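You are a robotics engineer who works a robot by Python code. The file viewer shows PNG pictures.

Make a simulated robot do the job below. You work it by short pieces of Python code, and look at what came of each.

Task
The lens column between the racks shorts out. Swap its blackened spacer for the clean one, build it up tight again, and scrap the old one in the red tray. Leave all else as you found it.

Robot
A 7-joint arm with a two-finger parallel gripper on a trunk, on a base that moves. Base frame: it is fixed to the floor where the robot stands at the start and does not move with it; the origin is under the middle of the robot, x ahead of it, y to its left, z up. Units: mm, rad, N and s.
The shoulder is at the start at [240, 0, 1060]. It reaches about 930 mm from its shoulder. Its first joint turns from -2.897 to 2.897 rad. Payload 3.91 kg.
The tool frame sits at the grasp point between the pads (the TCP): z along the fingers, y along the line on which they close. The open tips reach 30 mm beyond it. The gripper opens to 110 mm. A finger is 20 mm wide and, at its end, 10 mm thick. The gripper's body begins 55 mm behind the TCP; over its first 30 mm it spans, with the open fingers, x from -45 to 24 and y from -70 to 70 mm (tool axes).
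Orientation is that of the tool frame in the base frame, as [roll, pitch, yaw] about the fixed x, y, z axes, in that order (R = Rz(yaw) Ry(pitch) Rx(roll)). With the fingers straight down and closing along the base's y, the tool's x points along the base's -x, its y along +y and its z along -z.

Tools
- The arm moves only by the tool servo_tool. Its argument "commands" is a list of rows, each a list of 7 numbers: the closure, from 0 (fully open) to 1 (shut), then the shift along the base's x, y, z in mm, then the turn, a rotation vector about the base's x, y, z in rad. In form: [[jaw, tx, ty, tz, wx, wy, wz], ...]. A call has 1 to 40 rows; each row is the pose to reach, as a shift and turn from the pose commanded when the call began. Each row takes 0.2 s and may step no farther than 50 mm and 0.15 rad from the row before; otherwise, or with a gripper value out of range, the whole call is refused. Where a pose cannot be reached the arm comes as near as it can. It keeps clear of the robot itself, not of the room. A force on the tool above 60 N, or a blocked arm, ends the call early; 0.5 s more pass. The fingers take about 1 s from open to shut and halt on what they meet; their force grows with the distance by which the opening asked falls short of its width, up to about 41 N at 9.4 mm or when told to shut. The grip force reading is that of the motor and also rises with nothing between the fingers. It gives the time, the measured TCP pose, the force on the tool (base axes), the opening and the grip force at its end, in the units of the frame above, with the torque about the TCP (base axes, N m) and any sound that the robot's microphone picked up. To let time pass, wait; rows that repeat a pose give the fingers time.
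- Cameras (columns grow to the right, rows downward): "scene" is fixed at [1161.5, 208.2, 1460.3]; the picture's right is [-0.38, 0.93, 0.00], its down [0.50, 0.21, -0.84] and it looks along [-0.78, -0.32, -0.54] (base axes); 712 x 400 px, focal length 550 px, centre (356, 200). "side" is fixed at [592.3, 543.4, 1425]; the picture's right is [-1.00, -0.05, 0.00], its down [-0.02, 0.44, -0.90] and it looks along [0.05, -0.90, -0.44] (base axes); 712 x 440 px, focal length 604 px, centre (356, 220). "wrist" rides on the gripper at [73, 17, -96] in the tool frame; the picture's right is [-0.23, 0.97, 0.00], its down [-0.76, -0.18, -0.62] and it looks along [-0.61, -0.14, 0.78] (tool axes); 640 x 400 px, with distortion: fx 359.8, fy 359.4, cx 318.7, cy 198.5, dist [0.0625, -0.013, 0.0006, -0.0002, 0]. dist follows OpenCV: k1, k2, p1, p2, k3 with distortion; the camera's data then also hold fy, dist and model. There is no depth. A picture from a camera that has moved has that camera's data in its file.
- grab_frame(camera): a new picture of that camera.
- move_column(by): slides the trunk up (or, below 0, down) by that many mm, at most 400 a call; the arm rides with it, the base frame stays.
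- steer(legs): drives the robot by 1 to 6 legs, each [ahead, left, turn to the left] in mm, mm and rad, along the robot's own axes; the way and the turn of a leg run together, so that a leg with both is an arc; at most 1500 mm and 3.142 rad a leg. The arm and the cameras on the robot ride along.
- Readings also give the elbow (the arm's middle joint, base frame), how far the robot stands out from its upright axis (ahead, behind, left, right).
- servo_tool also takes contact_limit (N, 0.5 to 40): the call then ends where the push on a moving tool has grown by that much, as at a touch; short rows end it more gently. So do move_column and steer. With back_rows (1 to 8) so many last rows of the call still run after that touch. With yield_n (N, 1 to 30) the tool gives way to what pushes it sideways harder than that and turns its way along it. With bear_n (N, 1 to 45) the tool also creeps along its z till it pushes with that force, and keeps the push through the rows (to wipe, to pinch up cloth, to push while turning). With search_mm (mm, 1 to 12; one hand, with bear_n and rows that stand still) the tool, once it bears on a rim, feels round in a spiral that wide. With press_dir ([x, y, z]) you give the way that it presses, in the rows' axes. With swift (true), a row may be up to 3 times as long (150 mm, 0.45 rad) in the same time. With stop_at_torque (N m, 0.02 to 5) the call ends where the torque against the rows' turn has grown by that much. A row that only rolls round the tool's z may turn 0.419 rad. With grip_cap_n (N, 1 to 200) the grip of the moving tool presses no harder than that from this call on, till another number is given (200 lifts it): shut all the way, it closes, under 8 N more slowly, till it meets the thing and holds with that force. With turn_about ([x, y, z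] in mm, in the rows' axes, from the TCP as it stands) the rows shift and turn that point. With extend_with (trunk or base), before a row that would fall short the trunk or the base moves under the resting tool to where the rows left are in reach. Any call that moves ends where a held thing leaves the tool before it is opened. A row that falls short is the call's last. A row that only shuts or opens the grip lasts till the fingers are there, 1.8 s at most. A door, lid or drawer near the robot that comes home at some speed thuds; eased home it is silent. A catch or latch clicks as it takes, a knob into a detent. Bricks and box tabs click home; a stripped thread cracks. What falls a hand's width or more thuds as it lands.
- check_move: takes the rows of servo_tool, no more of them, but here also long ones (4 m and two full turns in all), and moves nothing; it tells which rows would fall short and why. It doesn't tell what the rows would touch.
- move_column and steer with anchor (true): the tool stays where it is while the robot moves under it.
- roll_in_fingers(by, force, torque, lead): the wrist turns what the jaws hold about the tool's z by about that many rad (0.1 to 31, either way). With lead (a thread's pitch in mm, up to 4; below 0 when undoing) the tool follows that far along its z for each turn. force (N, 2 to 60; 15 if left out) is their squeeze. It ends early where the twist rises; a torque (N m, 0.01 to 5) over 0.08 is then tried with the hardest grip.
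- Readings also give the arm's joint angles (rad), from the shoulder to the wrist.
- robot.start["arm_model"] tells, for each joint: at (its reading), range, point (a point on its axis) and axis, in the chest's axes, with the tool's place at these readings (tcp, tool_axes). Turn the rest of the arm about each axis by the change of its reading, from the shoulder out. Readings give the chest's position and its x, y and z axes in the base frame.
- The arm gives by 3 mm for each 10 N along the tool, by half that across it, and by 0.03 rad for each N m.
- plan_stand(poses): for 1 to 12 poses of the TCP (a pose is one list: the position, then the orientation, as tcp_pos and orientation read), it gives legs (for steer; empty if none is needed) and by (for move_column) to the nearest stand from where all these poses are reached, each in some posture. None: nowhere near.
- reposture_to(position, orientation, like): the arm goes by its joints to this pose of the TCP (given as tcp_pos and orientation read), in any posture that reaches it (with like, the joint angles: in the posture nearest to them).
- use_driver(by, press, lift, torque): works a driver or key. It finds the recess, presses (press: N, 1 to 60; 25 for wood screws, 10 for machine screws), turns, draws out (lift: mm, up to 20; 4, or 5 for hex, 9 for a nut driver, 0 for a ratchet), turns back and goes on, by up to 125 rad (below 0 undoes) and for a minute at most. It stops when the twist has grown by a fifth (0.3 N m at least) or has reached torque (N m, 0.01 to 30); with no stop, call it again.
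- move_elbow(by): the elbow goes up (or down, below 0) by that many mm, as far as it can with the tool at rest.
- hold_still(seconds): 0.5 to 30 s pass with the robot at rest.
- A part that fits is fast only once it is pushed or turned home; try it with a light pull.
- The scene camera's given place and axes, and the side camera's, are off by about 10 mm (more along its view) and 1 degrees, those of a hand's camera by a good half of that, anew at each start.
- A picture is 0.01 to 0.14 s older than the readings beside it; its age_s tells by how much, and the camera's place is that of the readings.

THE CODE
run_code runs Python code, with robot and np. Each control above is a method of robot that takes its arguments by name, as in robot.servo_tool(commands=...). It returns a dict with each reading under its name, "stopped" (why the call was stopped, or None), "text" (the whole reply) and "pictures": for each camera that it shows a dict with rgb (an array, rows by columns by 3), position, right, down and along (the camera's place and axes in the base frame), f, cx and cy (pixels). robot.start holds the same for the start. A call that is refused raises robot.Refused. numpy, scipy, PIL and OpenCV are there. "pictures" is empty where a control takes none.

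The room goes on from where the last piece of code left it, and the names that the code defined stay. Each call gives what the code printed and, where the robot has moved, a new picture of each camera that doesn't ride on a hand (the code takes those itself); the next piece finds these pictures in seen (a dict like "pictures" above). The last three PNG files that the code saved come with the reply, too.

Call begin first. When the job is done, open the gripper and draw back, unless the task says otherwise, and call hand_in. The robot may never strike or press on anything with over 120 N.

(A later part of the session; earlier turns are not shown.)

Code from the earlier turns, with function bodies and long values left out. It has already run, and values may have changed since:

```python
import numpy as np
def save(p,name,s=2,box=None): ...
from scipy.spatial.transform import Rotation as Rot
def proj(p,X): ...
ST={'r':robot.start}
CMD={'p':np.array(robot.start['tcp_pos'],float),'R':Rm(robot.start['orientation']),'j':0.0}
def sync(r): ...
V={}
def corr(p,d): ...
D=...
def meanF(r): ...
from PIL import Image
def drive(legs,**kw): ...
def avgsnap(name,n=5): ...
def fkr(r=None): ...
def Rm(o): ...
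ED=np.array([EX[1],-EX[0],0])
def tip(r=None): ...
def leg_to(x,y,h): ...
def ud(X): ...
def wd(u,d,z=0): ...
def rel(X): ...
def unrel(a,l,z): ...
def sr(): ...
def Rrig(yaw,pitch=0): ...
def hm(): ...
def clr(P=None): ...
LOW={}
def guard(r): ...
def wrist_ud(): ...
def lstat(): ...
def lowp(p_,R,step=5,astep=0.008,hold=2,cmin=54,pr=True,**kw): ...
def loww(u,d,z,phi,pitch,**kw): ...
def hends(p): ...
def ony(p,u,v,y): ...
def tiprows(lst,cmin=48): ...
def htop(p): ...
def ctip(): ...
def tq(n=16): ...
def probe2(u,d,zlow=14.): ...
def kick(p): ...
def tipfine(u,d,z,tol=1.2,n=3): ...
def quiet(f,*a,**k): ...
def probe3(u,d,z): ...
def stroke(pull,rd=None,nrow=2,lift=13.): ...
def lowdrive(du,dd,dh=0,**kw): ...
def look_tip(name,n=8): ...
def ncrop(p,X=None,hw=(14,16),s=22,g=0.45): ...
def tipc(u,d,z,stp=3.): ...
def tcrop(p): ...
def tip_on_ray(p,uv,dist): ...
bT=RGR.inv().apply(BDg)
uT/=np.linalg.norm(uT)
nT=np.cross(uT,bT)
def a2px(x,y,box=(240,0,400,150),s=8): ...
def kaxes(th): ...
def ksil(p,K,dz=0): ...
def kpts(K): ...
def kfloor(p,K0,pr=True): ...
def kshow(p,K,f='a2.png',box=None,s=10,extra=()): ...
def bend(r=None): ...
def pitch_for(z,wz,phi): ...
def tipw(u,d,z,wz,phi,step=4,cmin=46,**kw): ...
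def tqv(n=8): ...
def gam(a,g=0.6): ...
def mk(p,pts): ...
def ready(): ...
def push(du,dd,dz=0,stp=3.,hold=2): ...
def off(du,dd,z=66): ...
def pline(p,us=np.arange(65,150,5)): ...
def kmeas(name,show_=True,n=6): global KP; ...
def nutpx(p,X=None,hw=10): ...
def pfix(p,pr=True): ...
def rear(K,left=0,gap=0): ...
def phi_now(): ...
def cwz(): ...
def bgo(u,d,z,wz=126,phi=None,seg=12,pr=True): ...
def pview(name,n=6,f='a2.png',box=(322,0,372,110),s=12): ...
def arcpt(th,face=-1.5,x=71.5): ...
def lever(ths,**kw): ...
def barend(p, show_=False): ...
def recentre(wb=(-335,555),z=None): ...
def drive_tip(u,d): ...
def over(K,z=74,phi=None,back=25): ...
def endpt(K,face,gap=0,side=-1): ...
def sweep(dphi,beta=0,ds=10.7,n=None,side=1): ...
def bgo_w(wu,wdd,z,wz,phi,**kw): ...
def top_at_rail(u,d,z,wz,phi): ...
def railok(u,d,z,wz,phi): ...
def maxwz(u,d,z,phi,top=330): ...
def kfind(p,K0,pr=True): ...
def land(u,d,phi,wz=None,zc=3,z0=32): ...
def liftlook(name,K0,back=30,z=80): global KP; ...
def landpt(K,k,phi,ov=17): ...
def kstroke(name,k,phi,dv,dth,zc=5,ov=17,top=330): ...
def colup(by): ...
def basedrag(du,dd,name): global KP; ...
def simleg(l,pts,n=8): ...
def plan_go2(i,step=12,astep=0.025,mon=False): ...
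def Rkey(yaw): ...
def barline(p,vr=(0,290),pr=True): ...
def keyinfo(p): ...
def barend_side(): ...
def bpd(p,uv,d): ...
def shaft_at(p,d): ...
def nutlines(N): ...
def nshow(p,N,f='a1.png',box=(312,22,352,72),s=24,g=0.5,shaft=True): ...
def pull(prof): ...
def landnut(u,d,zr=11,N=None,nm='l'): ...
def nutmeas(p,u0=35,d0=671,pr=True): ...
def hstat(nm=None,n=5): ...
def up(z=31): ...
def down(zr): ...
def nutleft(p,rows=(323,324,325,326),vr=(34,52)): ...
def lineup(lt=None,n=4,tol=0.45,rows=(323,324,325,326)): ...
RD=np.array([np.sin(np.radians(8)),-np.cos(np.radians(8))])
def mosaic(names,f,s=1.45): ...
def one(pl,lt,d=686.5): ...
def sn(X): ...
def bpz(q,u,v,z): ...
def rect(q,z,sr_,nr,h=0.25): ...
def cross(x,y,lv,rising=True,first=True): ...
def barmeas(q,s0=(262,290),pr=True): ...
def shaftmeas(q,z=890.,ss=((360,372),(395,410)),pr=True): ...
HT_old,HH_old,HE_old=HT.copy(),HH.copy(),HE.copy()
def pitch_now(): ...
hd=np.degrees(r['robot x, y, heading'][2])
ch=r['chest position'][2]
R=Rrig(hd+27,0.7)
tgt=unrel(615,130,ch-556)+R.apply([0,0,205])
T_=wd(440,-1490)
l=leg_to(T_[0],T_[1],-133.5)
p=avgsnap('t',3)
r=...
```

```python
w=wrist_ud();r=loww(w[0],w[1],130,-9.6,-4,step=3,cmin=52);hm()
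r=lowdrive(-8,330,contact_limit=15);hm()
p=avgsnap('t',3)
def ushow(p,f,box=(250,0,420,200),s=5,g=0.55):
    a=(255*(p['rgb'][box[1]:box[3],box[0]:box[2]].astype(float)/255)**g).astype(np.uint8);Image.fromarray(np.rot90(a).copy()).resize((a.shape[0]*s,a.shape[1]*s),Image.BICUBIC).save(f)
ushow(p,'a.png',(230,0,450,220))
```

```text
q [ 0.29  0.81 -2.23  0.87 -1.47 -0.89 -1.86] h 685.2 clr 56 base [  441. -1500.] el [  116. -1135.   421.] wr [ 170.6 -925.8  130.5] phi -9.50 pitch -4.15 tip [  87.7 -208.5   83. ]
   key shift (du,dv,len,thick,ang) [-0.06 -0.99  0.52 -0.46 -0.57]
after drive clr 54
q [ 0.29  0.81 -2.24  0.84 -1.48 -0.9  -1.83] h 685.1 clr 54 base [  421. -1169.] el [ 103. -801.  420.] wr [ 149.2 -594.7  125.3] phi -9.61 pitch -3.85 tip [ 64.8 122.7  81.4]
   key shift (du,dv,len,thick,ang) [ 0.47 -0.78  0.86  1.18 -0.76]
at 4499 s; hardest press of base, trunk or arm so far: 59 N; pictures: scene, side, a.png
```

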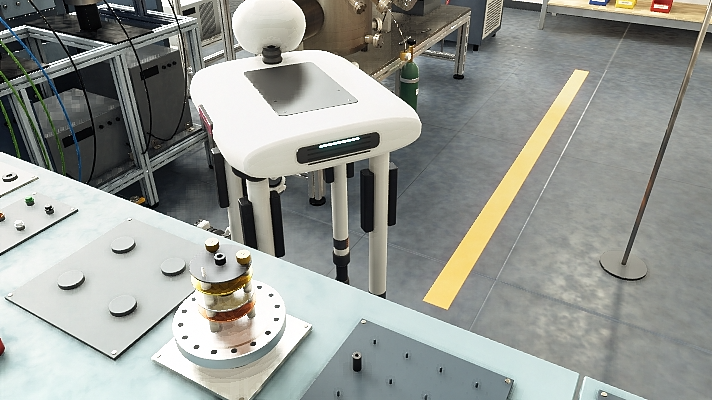

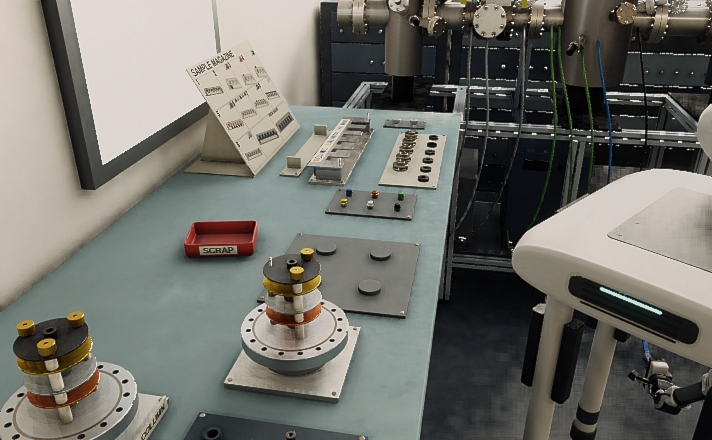

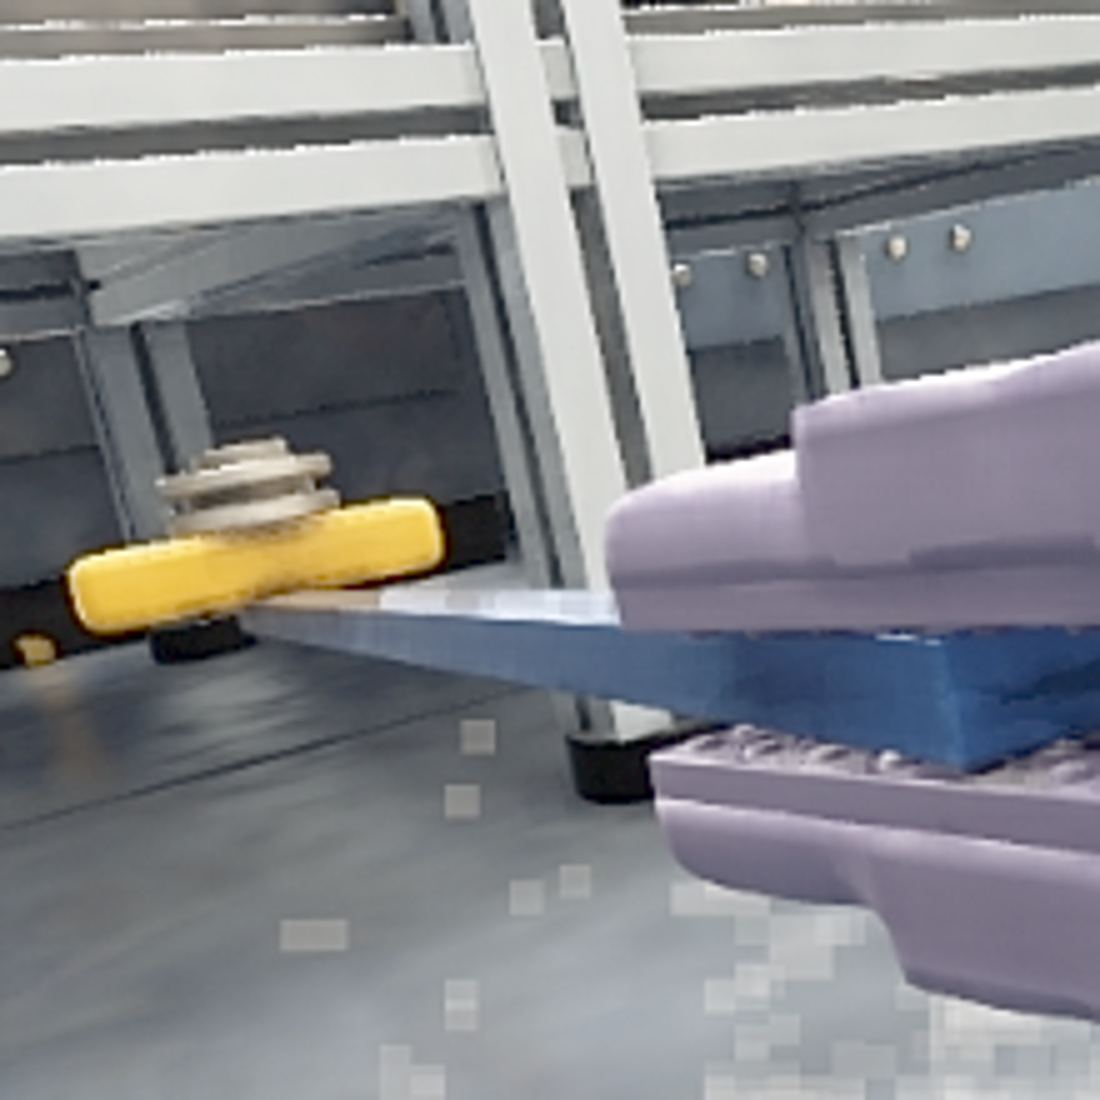

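```python
r=lowdrive(0,335,contact_limit=15);hm()
w=wrist_ud();r=loww(w[0],w[1],127,-9.6,-6.6,step=3,cmin=48);hm()
p=avgsnap('t',3);ushow(p,'a.png',(280,0,400,130),8)
```

```text
after drive clr 55
q [ 0.28  0.81 -2.22  0.85 -1.47 -0.89 -1.85] h 685.0 clr 55 base [ 433. -825.] el [ 109. -459.  420.] wr [ 159.1 -251.5  128.1] phi -9.61 pitch -3.85 tip [ 74.7 465.8  84.2]
   key shift (du,dv,len,thick,ang) [-0.1  -1.96  1.49 -0.23 -0.58]
q [ 0.27  0.8  -2.23  0.83 -1.46 -0.85 -1.83] h 685.0 clr 54 base [ 433. -825.] el [ 111. -458.  419.] wr [ 158.6 -251.2  126.5] phi -9.28 pitch -6.66 tip [ 78.9 463.6  47.4]
   key shift (du,dv,len,thick,ang) [ 0.24 -1.76  2.01  0.63  0.15]
at 4510 s; hardest press of base, trunk or arm so far: 59 N; pictures: scene, side, a.png
```

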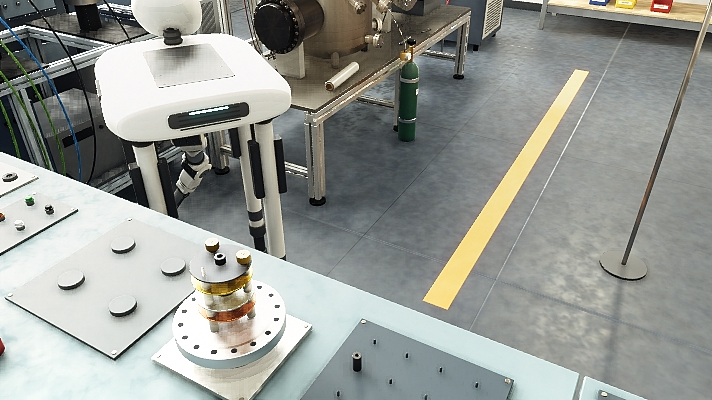

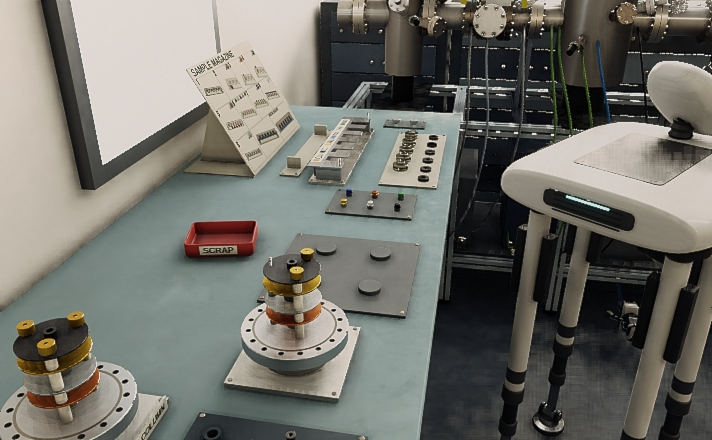

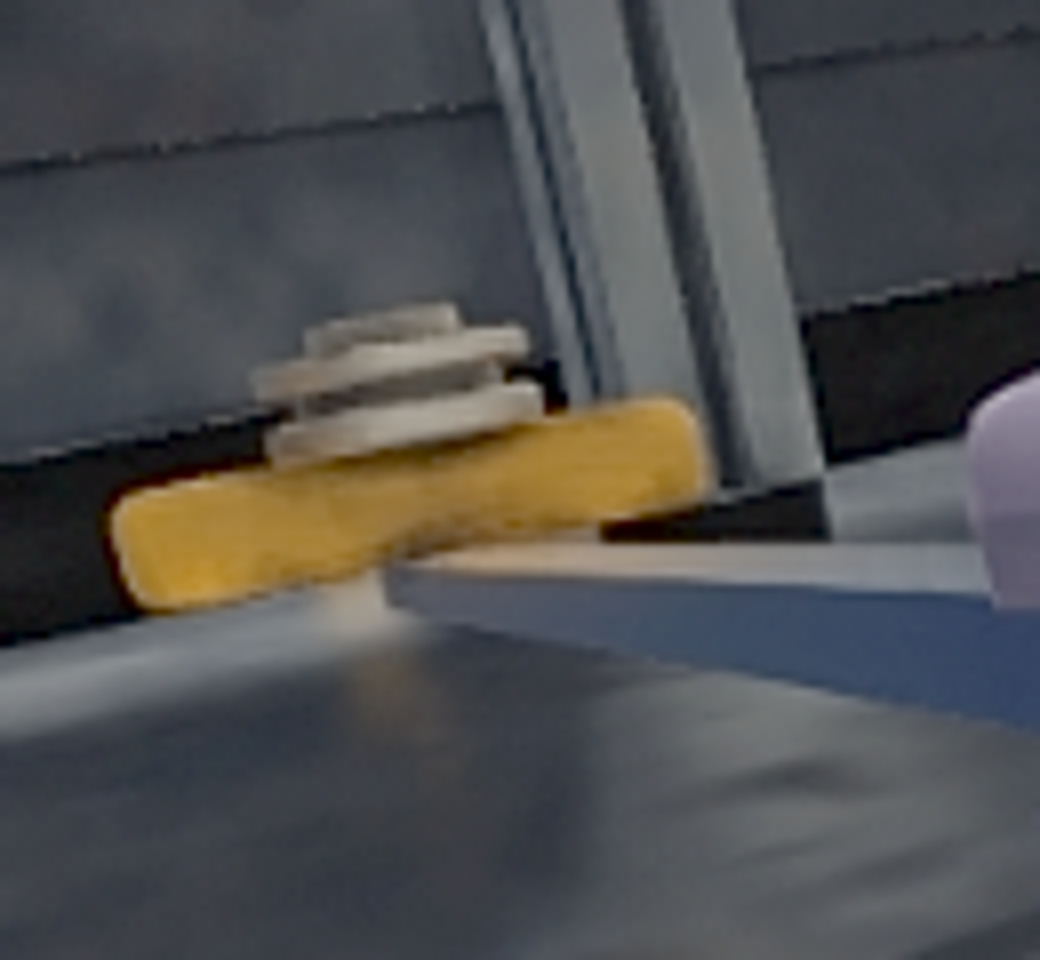

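```python
r=lowdrive(-27,118,contact_limit=15);hm()
t=ud(tip());t=tipfine(t[0],t[1],32,1.5,2);print(t,tqv(4))
p=avgsnap('t',5);ushow(p,'a.png',(300,5,370,95),12);print(htop(p),hends(p))
```

```text
after drive clr 53
q [ 0.26  0.81 -2.23  0.82 -1.47 -0.85 -1.82] h 686.0 clr 53 base [ 403. -706.] el [  84. -340.  421.] wr [ 125.9 -133.9  125.2] phi -9.51 pitch -6.78 tip [ 43.4 580.4  44.7]
   key shift (du,dv,len,thick,ang) [ 0.09 -1.45  1.03 -0.33 -0.36]
q [ 0.26  0.8  -2.22  0.81 -1.46 -0.83 -1.82] h 685.9 clr 52 base [ 403. -706.] el [  87. -339.  419.] wr [ 129.5 -132.1  125.2] phi -9.67 pitch -7.91 tip [ 45.2 580.3  30.4]
[]
q [ 0.26  0.8  -2.22  0.81 -1.46 -0.83 -1.82] h 686.0 clr 53 base [ 403. -706.] el [  86. -339.  420.] wr [ 127.5 -132.9  125.9] phi -9.67 pitch -7.91 tip [ 43.2 579.5  31.1]
[]
[ 43.22181464 579.50491192  31.10357525] [1.003 0.015 0.535]
(np.float64(343.41), np.float64(9.81)) [14.81 87.15 50.98 72.34]
at 4519 s; hardest press of base, trunk or arm so far: 59 N; pictures: scene, side, a.png
```

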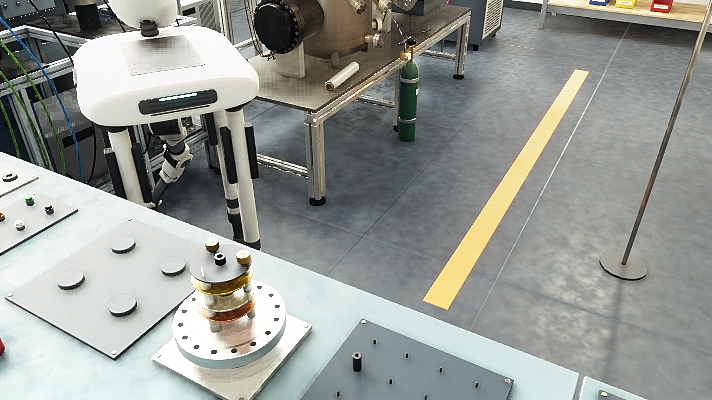

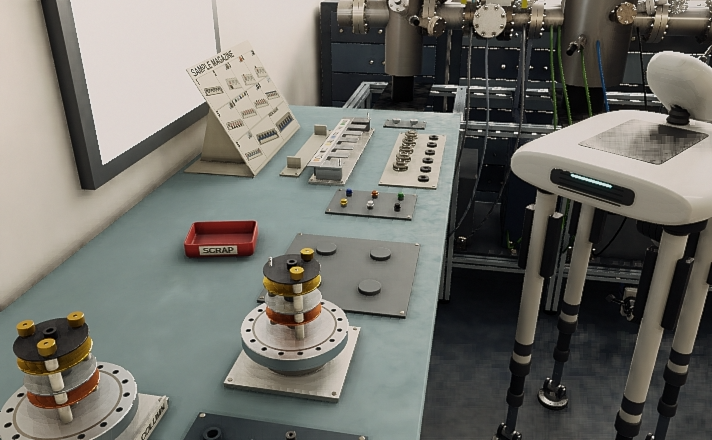

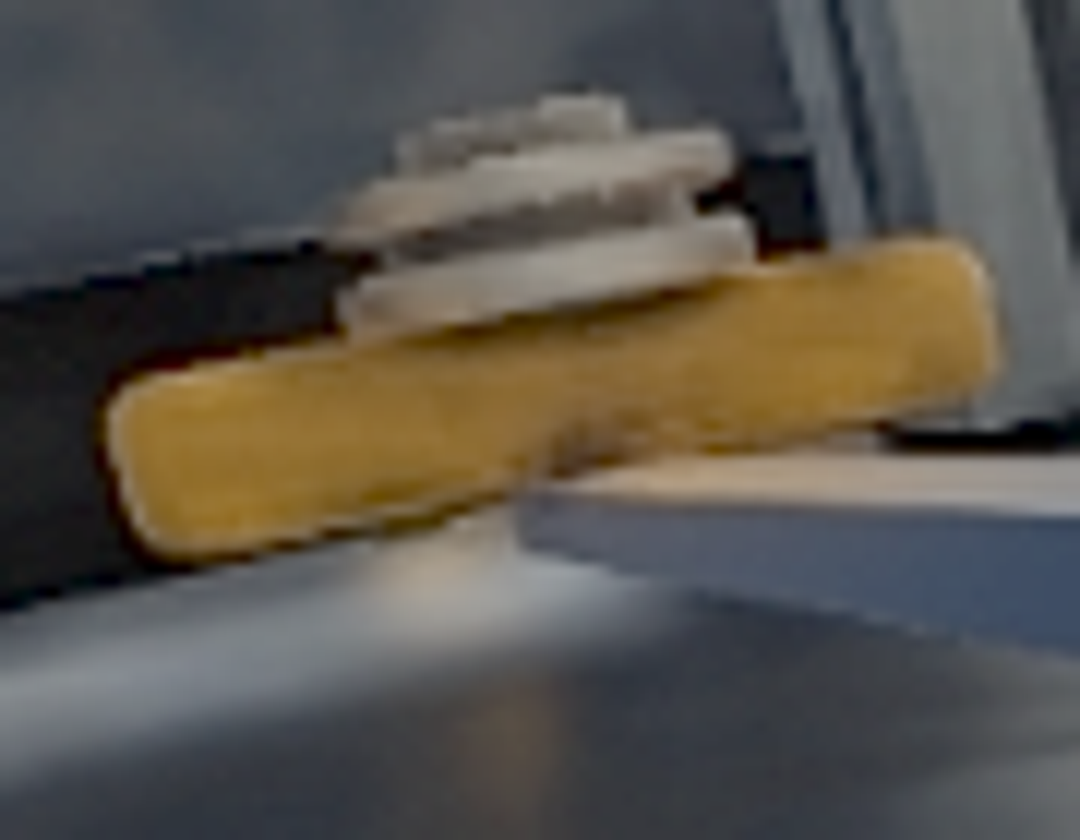

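```python
for n in('g2','g3','t'): print(n,htop(V[n]),hends(V[n]))
r=lowdrive(-5,76,contact_limit=15);hm();print(tqv(4))
p=avgsnap('t',5);ushow(p,'a.png',(300,5,370,95),12);print(htop(p),hends(p),nutleft(p))
```

```text
g2 (np.float64(347.84), np.float64(9.51)) [15.22 88.55 51.88 73.32]
g3 (np.float64(344.11), np.float64(9.92)) [15.59 98.56 57.07 82.97]
t (np.float64(343.41), np.float64(9.81)) [14.81 87.15 50.98 72.34]
after drive clr 47
q [ 0.23  0.8  -2.21  0.77 -1.46 -0.83 -1.79] h 685.0 clr 49 base [ 399. -628.] el [  87. -261.  419.] wr [120.7 -50.6 125.1] phi -9.67 pitch -7.91 tip [ 36.4 661.7  30.3]
   key shift (du,dv,len,thick,ang) [-0.43 -1.39  2.36  3.01 -0.19]
[1.014 0.    0.115]
(np.float64(343.38), np.float64(9.44)) [14.89 87.42 51.15 72.54] [40.46 40.64 40.61 30.69]
at 4523 s; hardest press of base, trunk or arm so far: 59 N; pictures: scene, side, a.png
```

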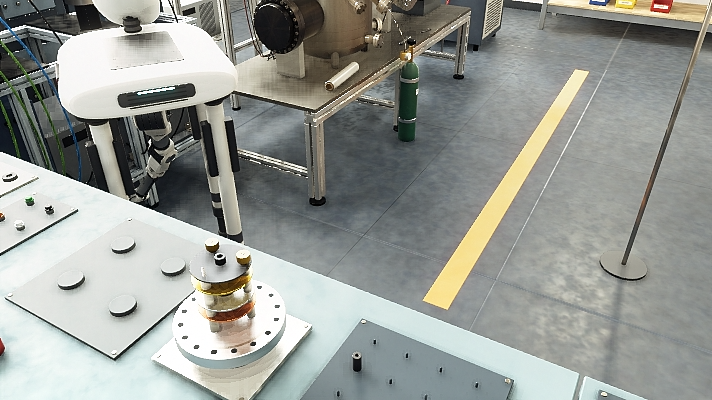

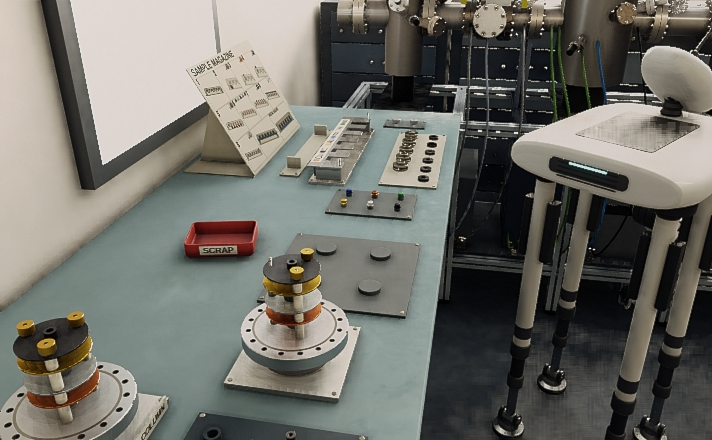

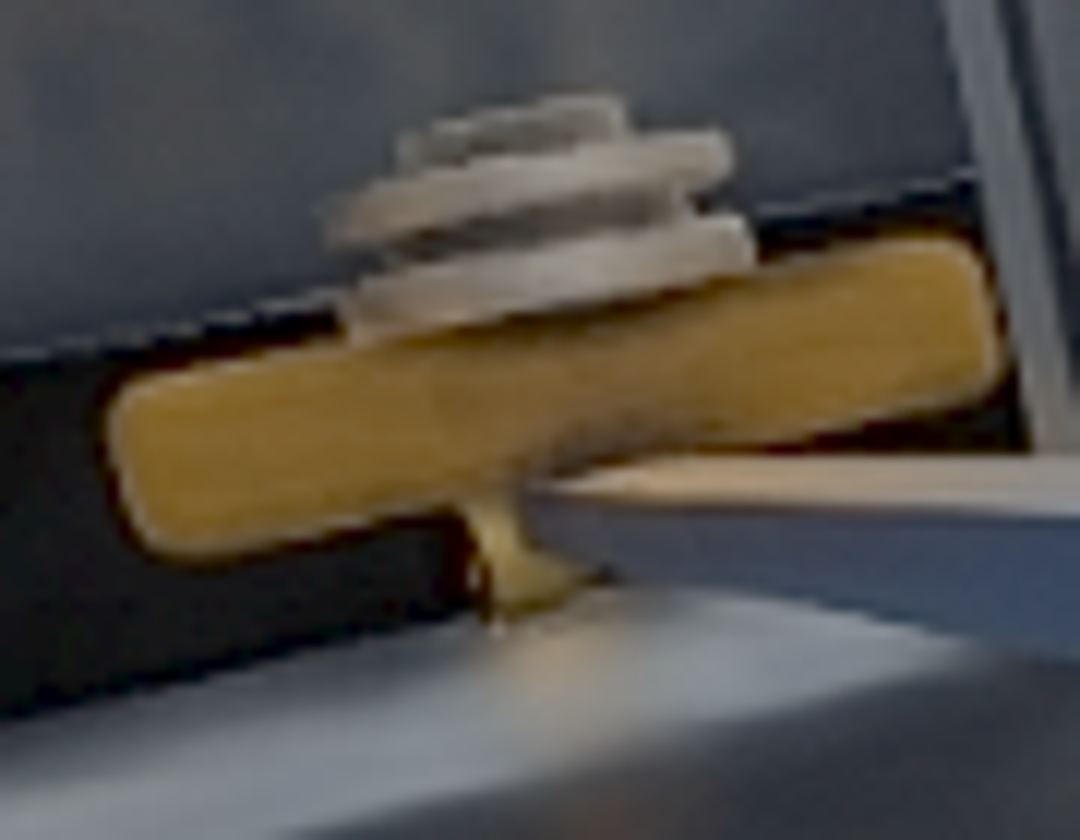

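```python
for n in('z0','lu','z1'):
    p=V[n];print(n,htop(p),hends(p),ud(p['tcp']+Rm(p['ori']).apply(HT_old)).round(1))
HH=379*bT+0.6*nT+5.9*uT;HT=521.3*bT+0.1*nT+3.7*uT
def lpred(p,off=5.0):
    # image line of a point 'off' mm left of the shaft, where the shaft passes over the nut
    R=Rm(p['ori']);t=p['tcp']+R.apply(HT);b=R.apply(bT);k=(ud(t)[1]-665)/(b@ED);X=t-b*k+off*np.cross([0,0,1],b)/np.linalg.norm(b[:2]);X[2]=9
    uv=proj(corr(p,D),X);return uv[1]+0.276*(uv[0]-338),uv
t=tipfine(33,678,32,1.3,2);p=avgsnap('t',5);print(t,tqv(4),nutleft(p),lpred(p),htop(p),hends(p));ushow(p,'a.png',(300,5,370,95),12)
_HT=HT;HT=HT_old;print('old',nutleft(V['z0']),lpred(V['z0']));HT=_HT
```

```text
z0 (np.float64(345.73), np.float64(10.0)) [15.9  89.42 52.66 73.52] [ 33.1 686.   32.1]
lu (np.float64(345.73), np.float64(9.99)) [15.83 89.45 52.64 73.62] [ 33.1 686.   32.1]
z1 (np.float64(346.05), np.float64(9.94)) [15.67 89.29 52.48 73.62] [ 31.5 684.8  12.2]
q [ 0.14  0.8  -2.18  0.66 -1.47 -0.82 -1.71] h 685.0 clr 49 base [ 399. -628.] el [ 104. -247.  418.] wr [115.3 -34.4 124.7] phi -9.73 pitch -7.69 tip [ 32.3 678.5  31.6]
[]
[ 32.31132024 678.46473597  31.63884778] [ 0.989 -0.005  0.526] [40.46 40.34 39.91 30.69] (np.float64(39.87806263771546), array([319.10728195,  45.09245282])) (np.float64(343.4), np.float64(9.59)) [14.69 87.22 50.96 72.54]
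old [40.36 40.64 40.51 40.19] (np.float64(37.68068517380599), array([321.35948617,  42.27346699]))
at 4527 s; hardest press of base, trunk or arm so far: 59 N; pictures: scene, side, a.png
```

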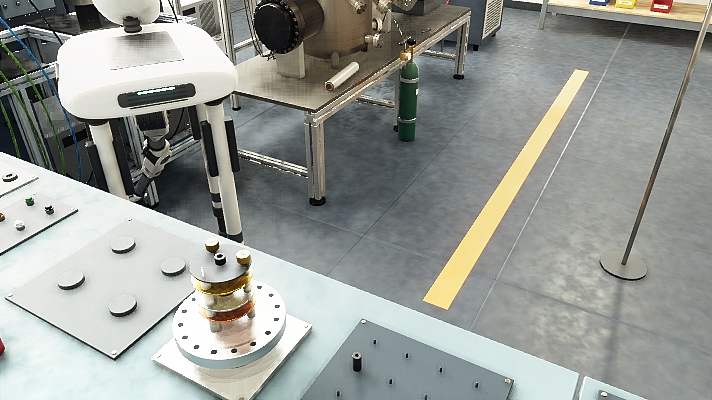

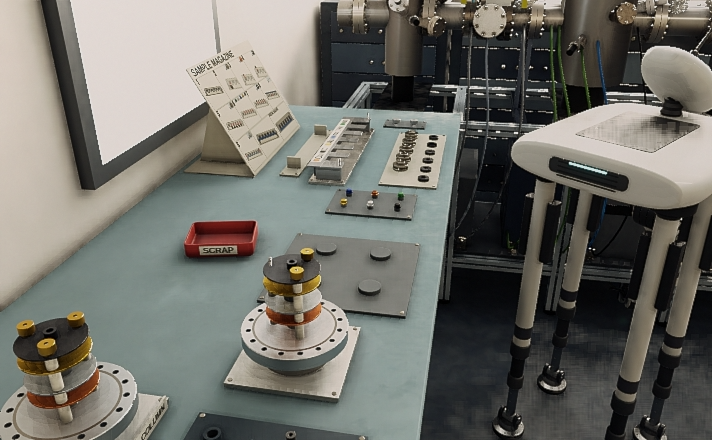

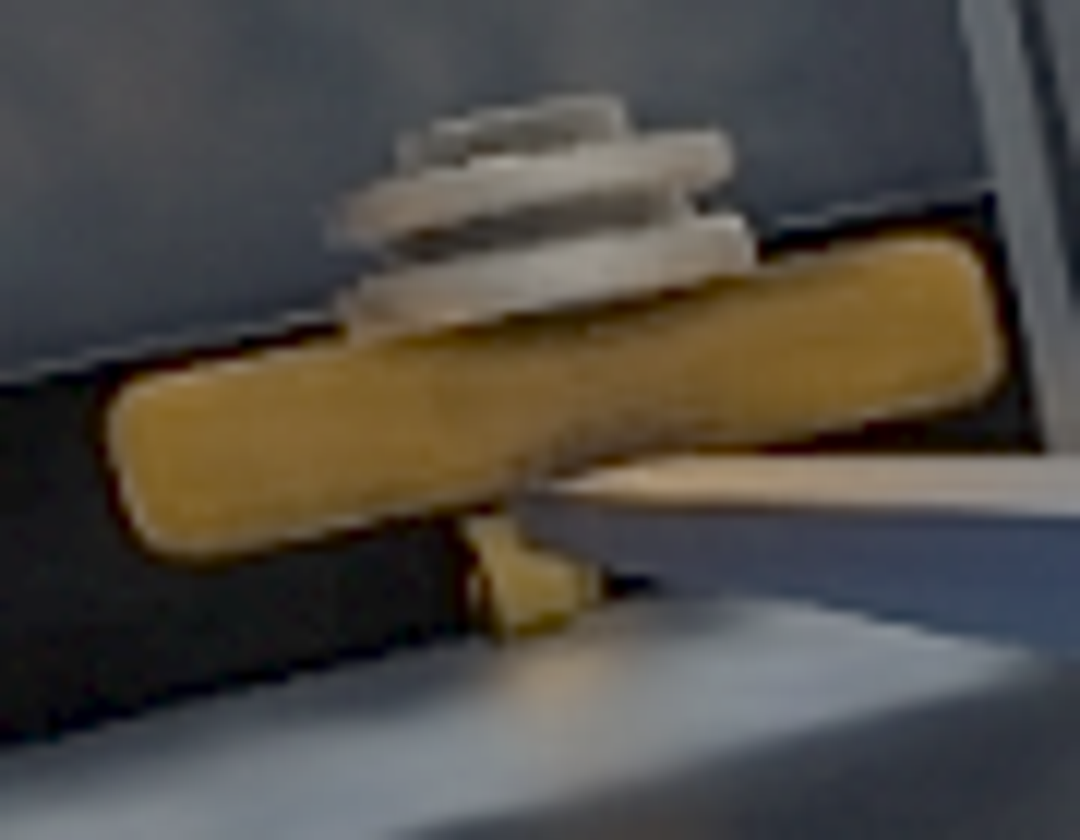

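```python
T0q=tqv(8);print('free',T0q)
def stepz(z):
    dz=z-ctip()[2];k=max(2,int(abs(dz)/2.5));quiet(tiprows,[(0,0,dz*(i+1)/k) for i in range(k)]+[(0,0,dz)]*2,cmin=45)
    t=tqv(5);p=avgsnap('t',4);print('cmd z %.1f'%z,'tip',ud(tip()).round(1),'dT',(t-T0q).round(3),htop(p),hends(p)[2:],nutleft(p,(321,322,323)));return t-T0q
print(ctip())
for z in (26,22,19,16,13):
    dt=stepz(z)
    if dt[0]<-0.085: break
ushow(V['t'],'a.png',(300,5,370,95),12)
```

```text
free [ 1.001 -0.002  0.377]
[ 33. 678.  32.]
cmd z 26.0 tip [ 33.7 677.4  25.1] dT [0.    0.022 0.138] (np.float64(343.35), np.float64(9.93)) [50.92 72.44] [40.71 40.98 39.56]
cmd z 22.0 tip [ 35.1 678.4  19.5] dT [0.007 0.002 0.256] (np.float64(343.47), np.float64(9.77)) [50.72 72.44] [40.51 40.78 41.56]
cmd z 19.0 tip [ 35.1 678.4  19.5] dT [ 0.     0.008 -0.255] (np.float64(343.25), np.float64(9.38)) [50.89 72.73] [40.71 40.98 41.56]
cmd z 16.0 tip [ 34.4 678.8  18.3] dT [-0.022  0.004 -0.137] (np.float64(343.3), np.float64(9.73)) [50.73 72.34] [39.71 41.28 40.26]
cmd z 13.0 tip [ 33.8 678.4  11.7] dT [-0.136  0.008  0.219] (np.float64(343.69), np.float64(9.66)) [50.87 72.63] [36.71 37.68 38.36]
at 4549 s; hardest press of base, trunk or arm so far: 59 N; pictures: scene, side, a.png
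```

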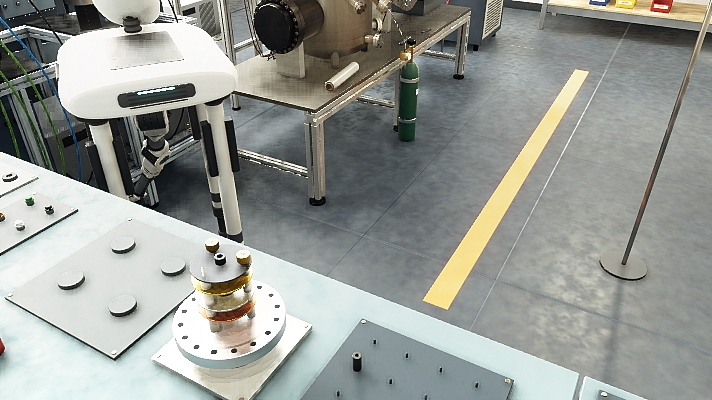

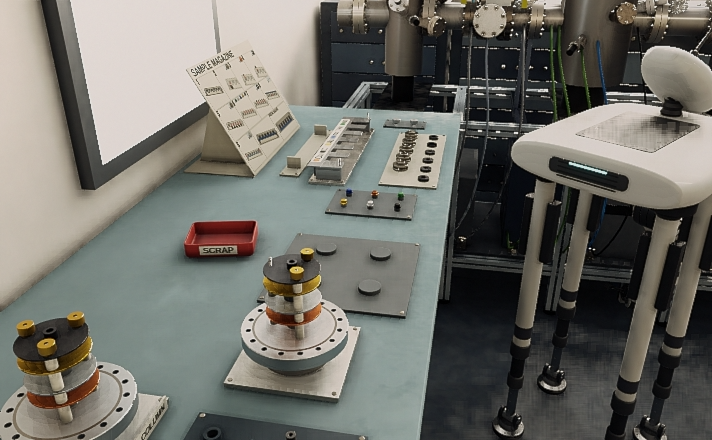

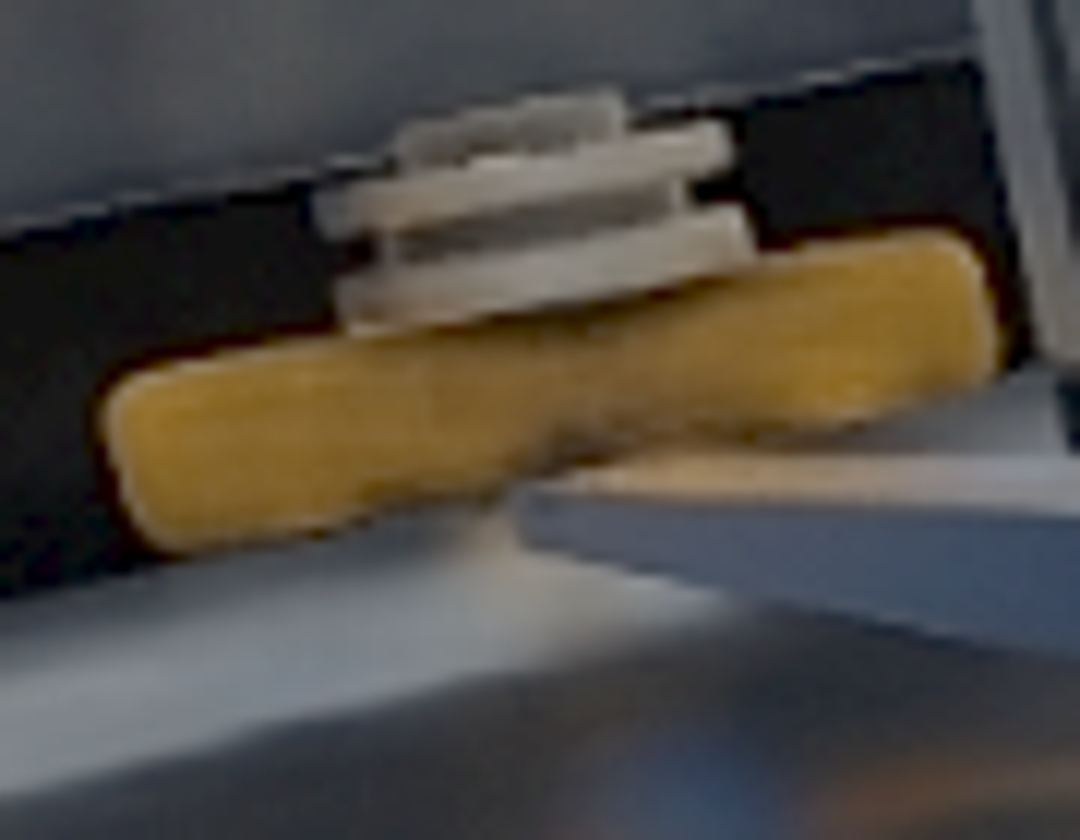

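```python
pull([(4,0),(8,0),(11,0),(12.5,6),(13.5,14),(13.5,22)])
p=avgsnap('n1',6);print(tqv(4)-T0q,htop(p),hends(p),nutleft(p));ushow(p,'a.png',(300,5,370,95),12)
```

```text
tip [ 33.9 664.5  32.9] clr 49
[0.009 0.007 0.439] (np.float64(343.4), np.float64(9.71)) [14.73 86.88 50.81 72.14] [40.26 39.94 40.61 30.69]
at 4553 s; hardest press of base, trunk or arm so far: 59 N; pictures: scene, side, a.png
```

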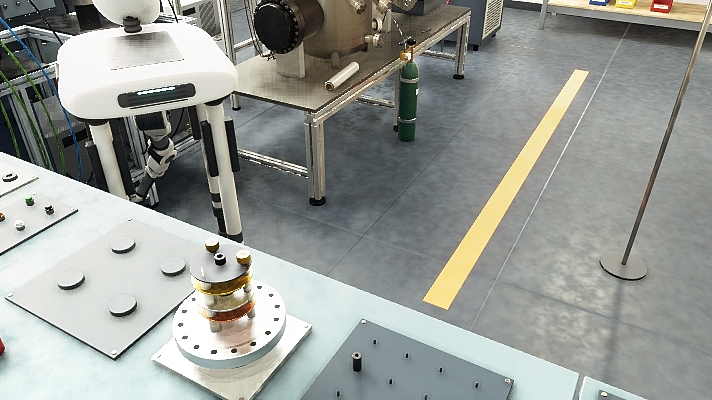

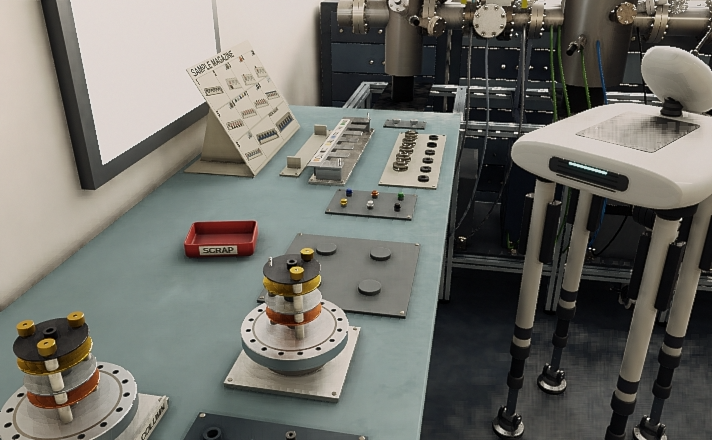

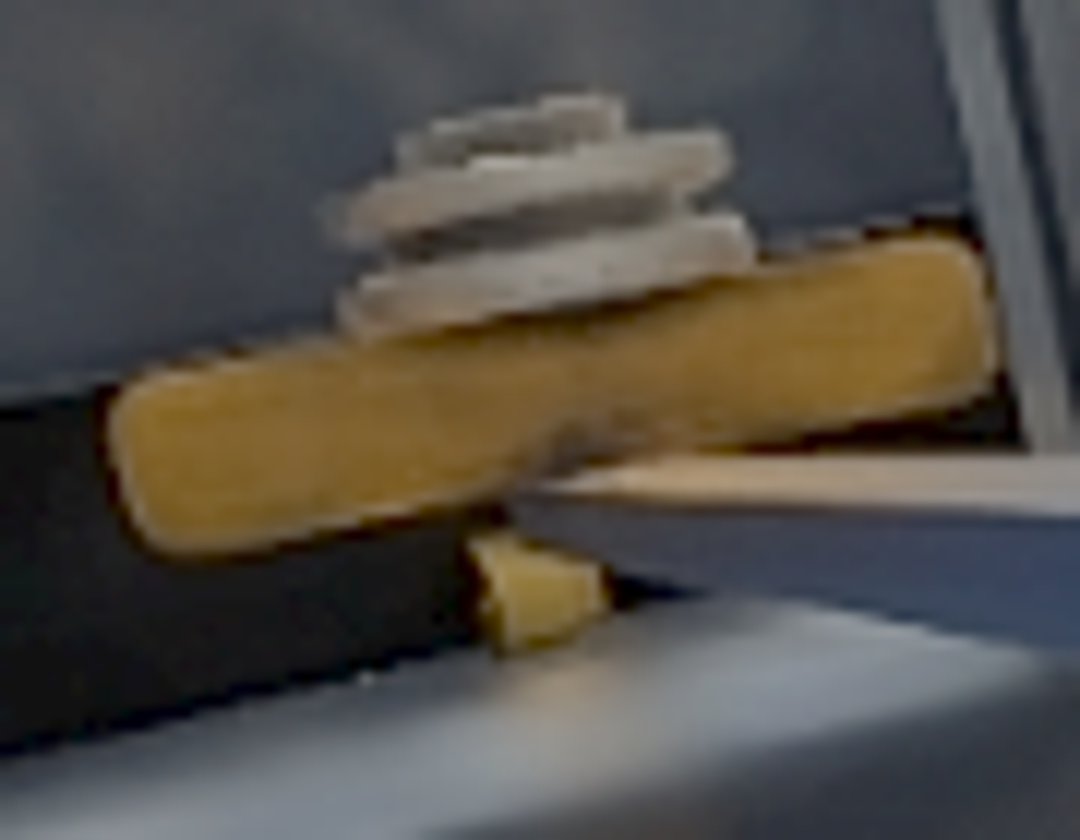

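```python
t=quiet(tipfine,22,668,35,1.5,2);print(t)
p=avgsnap('n2',10);nutmeas(p);ushow(p,'a.png',(305,15,345,75),18)
print([k for k in V.keys()][-60:])
```

```text
[ 22.19697502 669.4035897   34.26175527]
plinth off 0.10 (14) left edge 37.5 right edge 23.8 top 17.10 lum 50 bg 3
['k52', 'k53', 'k54', 'k55', 'k56', 'h2', 'h3', 'h4', 'rig_rest', 'h5', 'rig_free', 'h6', 'n5', 'n6', 'n7', 'n8', 'n9', 'n10a', 'n10b', 'n11', 'n12', 'n13a', 'n13b', 'pr0', 'pr1', 'pr2', 'pr3', 'pr4', 'pr5', 'pr6', 'pr7', 'n14a', 'n14b', 'n15', 'lu', 'x0', 'x1', 'y3', 'y4', 'y9', 'z0', 'z1', 'z2', 'z3', 'n16', 'side_kit', 'pk0', 'pk1', 'pk2', 'pk3', 'pk4', 'pk5', 'pk6', 'pk7', 'pk8', 'pk9', 'pk10', 'pk11', 'pk12', 't']
at 4556 s; hardest press of base, trunk or arm so far: 59 N; pictures: scene, side, a.png
```

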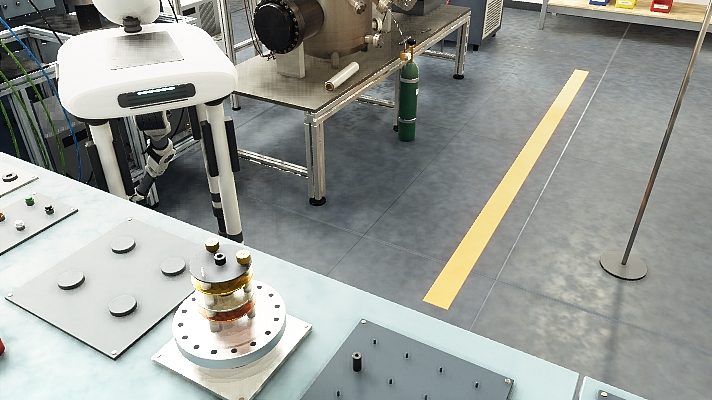

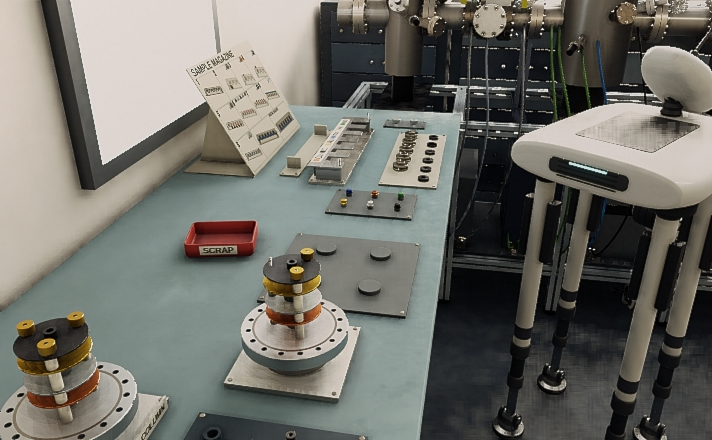

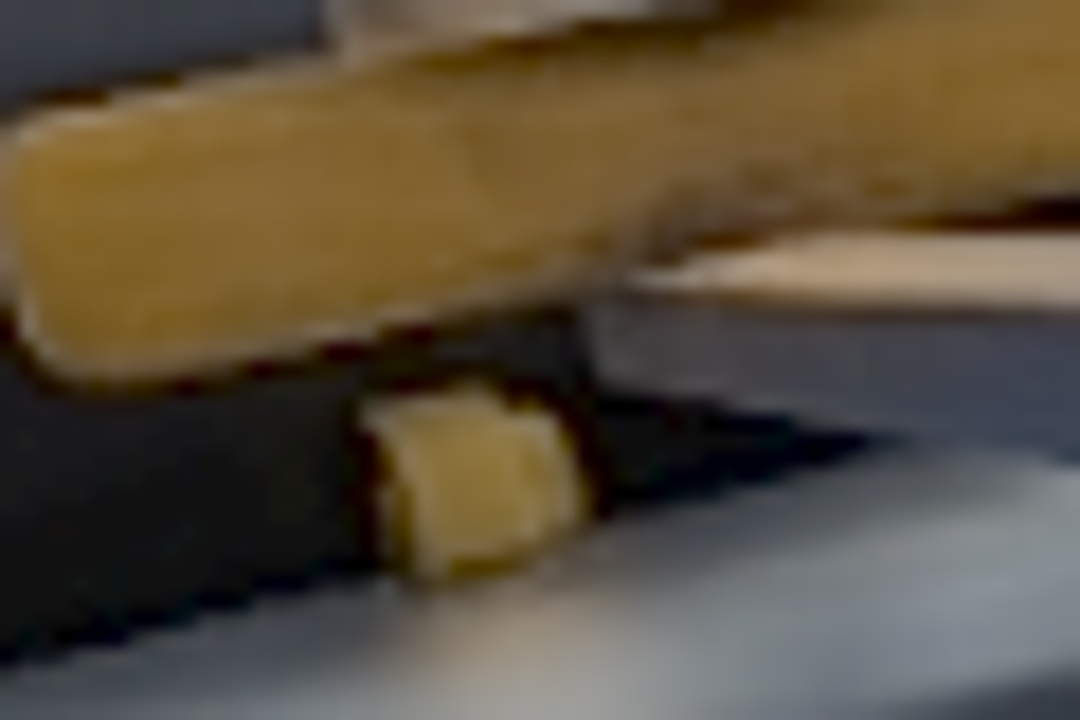

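```python
def fb(sec=3):
    r=robot.hold_still(seconds=sec);guard(r);ST['r']=r;b=Rm(r['orientation']).apply(bT);return float(meanF(r)@b)
t=quiet(tipfine,33,676,32,1.5,2);print(t,fb(4))
for d in (679,681.5,684,686,688,690,692):
    quiet(tipc,33-0.16*(d-676),d,ctip()[2]);f=fb(3);p=avgsnap('t',4);print(d,ud(tip()).round(1),'F %.2f'%f,hends(p)[2:],'wrist',wrist_ud().round(0),'clr %.0f'%clr(),np.round(ST['r']['joint angles'],2))
    if f<-0.35: break
```

```text
[ 32.2366204  677.00000469  32.76175527] 0.402981864708423
679 [ 32.6 679.5  32.4] F 0.48 [50.8  72.14] wrist [115. -34. 124.] clr 48 [ 0.13  0.79 -2.18  0.64 -1.48 -0.82 -1.7 ]
681.5 [ 32.2 682.4  33.6] F 0.41 [50.8  72.14] wrist [115. -31. 125.] clr 48 [ 0.12  0.79 -2.17  0.62 -1.48 -0.82 -1.69]
684 [ 32.  684.9  32.9] F -0.18 [51.01 72.73] wrist [115. -28. 125.] clr 48 [ 0.11  0.79 -2.17  0.61 -1.48 -0.82 -1.68]
686 [ 32.4 686.6  32.2] F 0.31 [51.17 73.32] wrist [115. -26. 124.] clr 48 [ 0.09  0.79 -2.17  0.59 -1.48 -0.82 -1.66]
688 [ 30.6 689.4  32.4] F 0.11 [51.62 73.13] wrist [113. -24. 124.] clr 47 [ 0.08  0.79 -2.16  0.57 -1.48 -0.82 -1.65]
690 [ 30.  689.7  32.9] F -0.08 [52.05 73.32] wrist [113. -23. 125.] clr 47 [ 0.06  0.78 -2.16  0.55 -1.48 -0.82 -1.63]
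692 [ 29.3 691.   30.2] F 0.26 [51.93 73.52] wrist [113. -21. 126.] clr 48 [ 0.06  0.79 -2.16  0.56 -1.48 -0.81 -1.64]
at 4589 s; hardest press of base, trunk or arm so far: 59 N; pictures: scene, side
```

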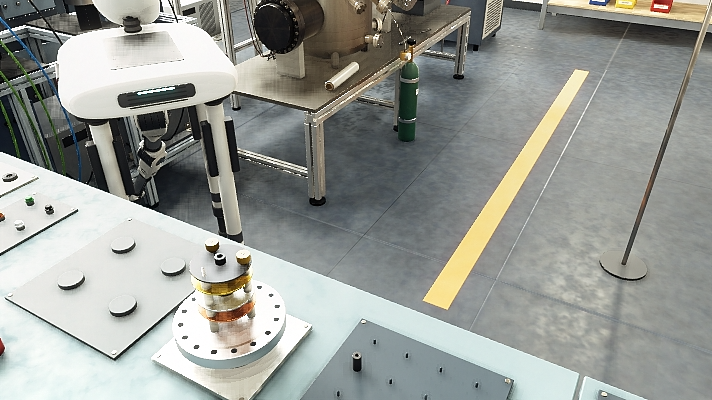

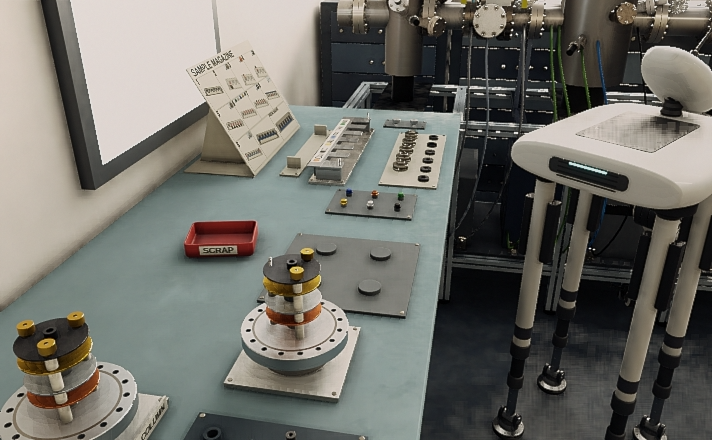

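```python
HH=370.4*bT+0.4*nT+5.9*uT;HT=512.7*bT+1.4*nT+3.7*uT
print(ud(tip()),ctip())
t=quiet(tipfine,32.5,678,32,1.3,2);p=avgsnap('t',6);print(t,tqv(4),nutleft(p,(321,322,323,324)),lpred(p),htop(p),hends(p));ushow(p,'a.png',(300,5,370,95),12);lstat()
```

```text
[ 32.03627575 682.8202703   31.38775178] [ 33.16014481 683.82204816  33.17128814]
[ 31.56092728 677.84191275  31.38775178] [ 0.994 -0.012  0.423] [39.51 39.18 39.06 39.54] (np.float64(38.68162881783426), array([318.09481945,  44.17545865])) (np.float64(343.82), np.float64(10.35)) [15.31 88.63 51.97 73.32]
q [ 0.09  0.79 -2.17  0.59 -1.48 -0.81 -1.66] h 685.0 clr 48 base [ 399. -628.] el [ 114. -241.  418.] wr [112.4 -26.4 126. ] phi -9.79 pitch -7.91 tip [ 31.6 677.8  31.3]
at 4592 s; hardest press of base, trunk or arm so far: 59 N; pictures: scene, side, a.png
```

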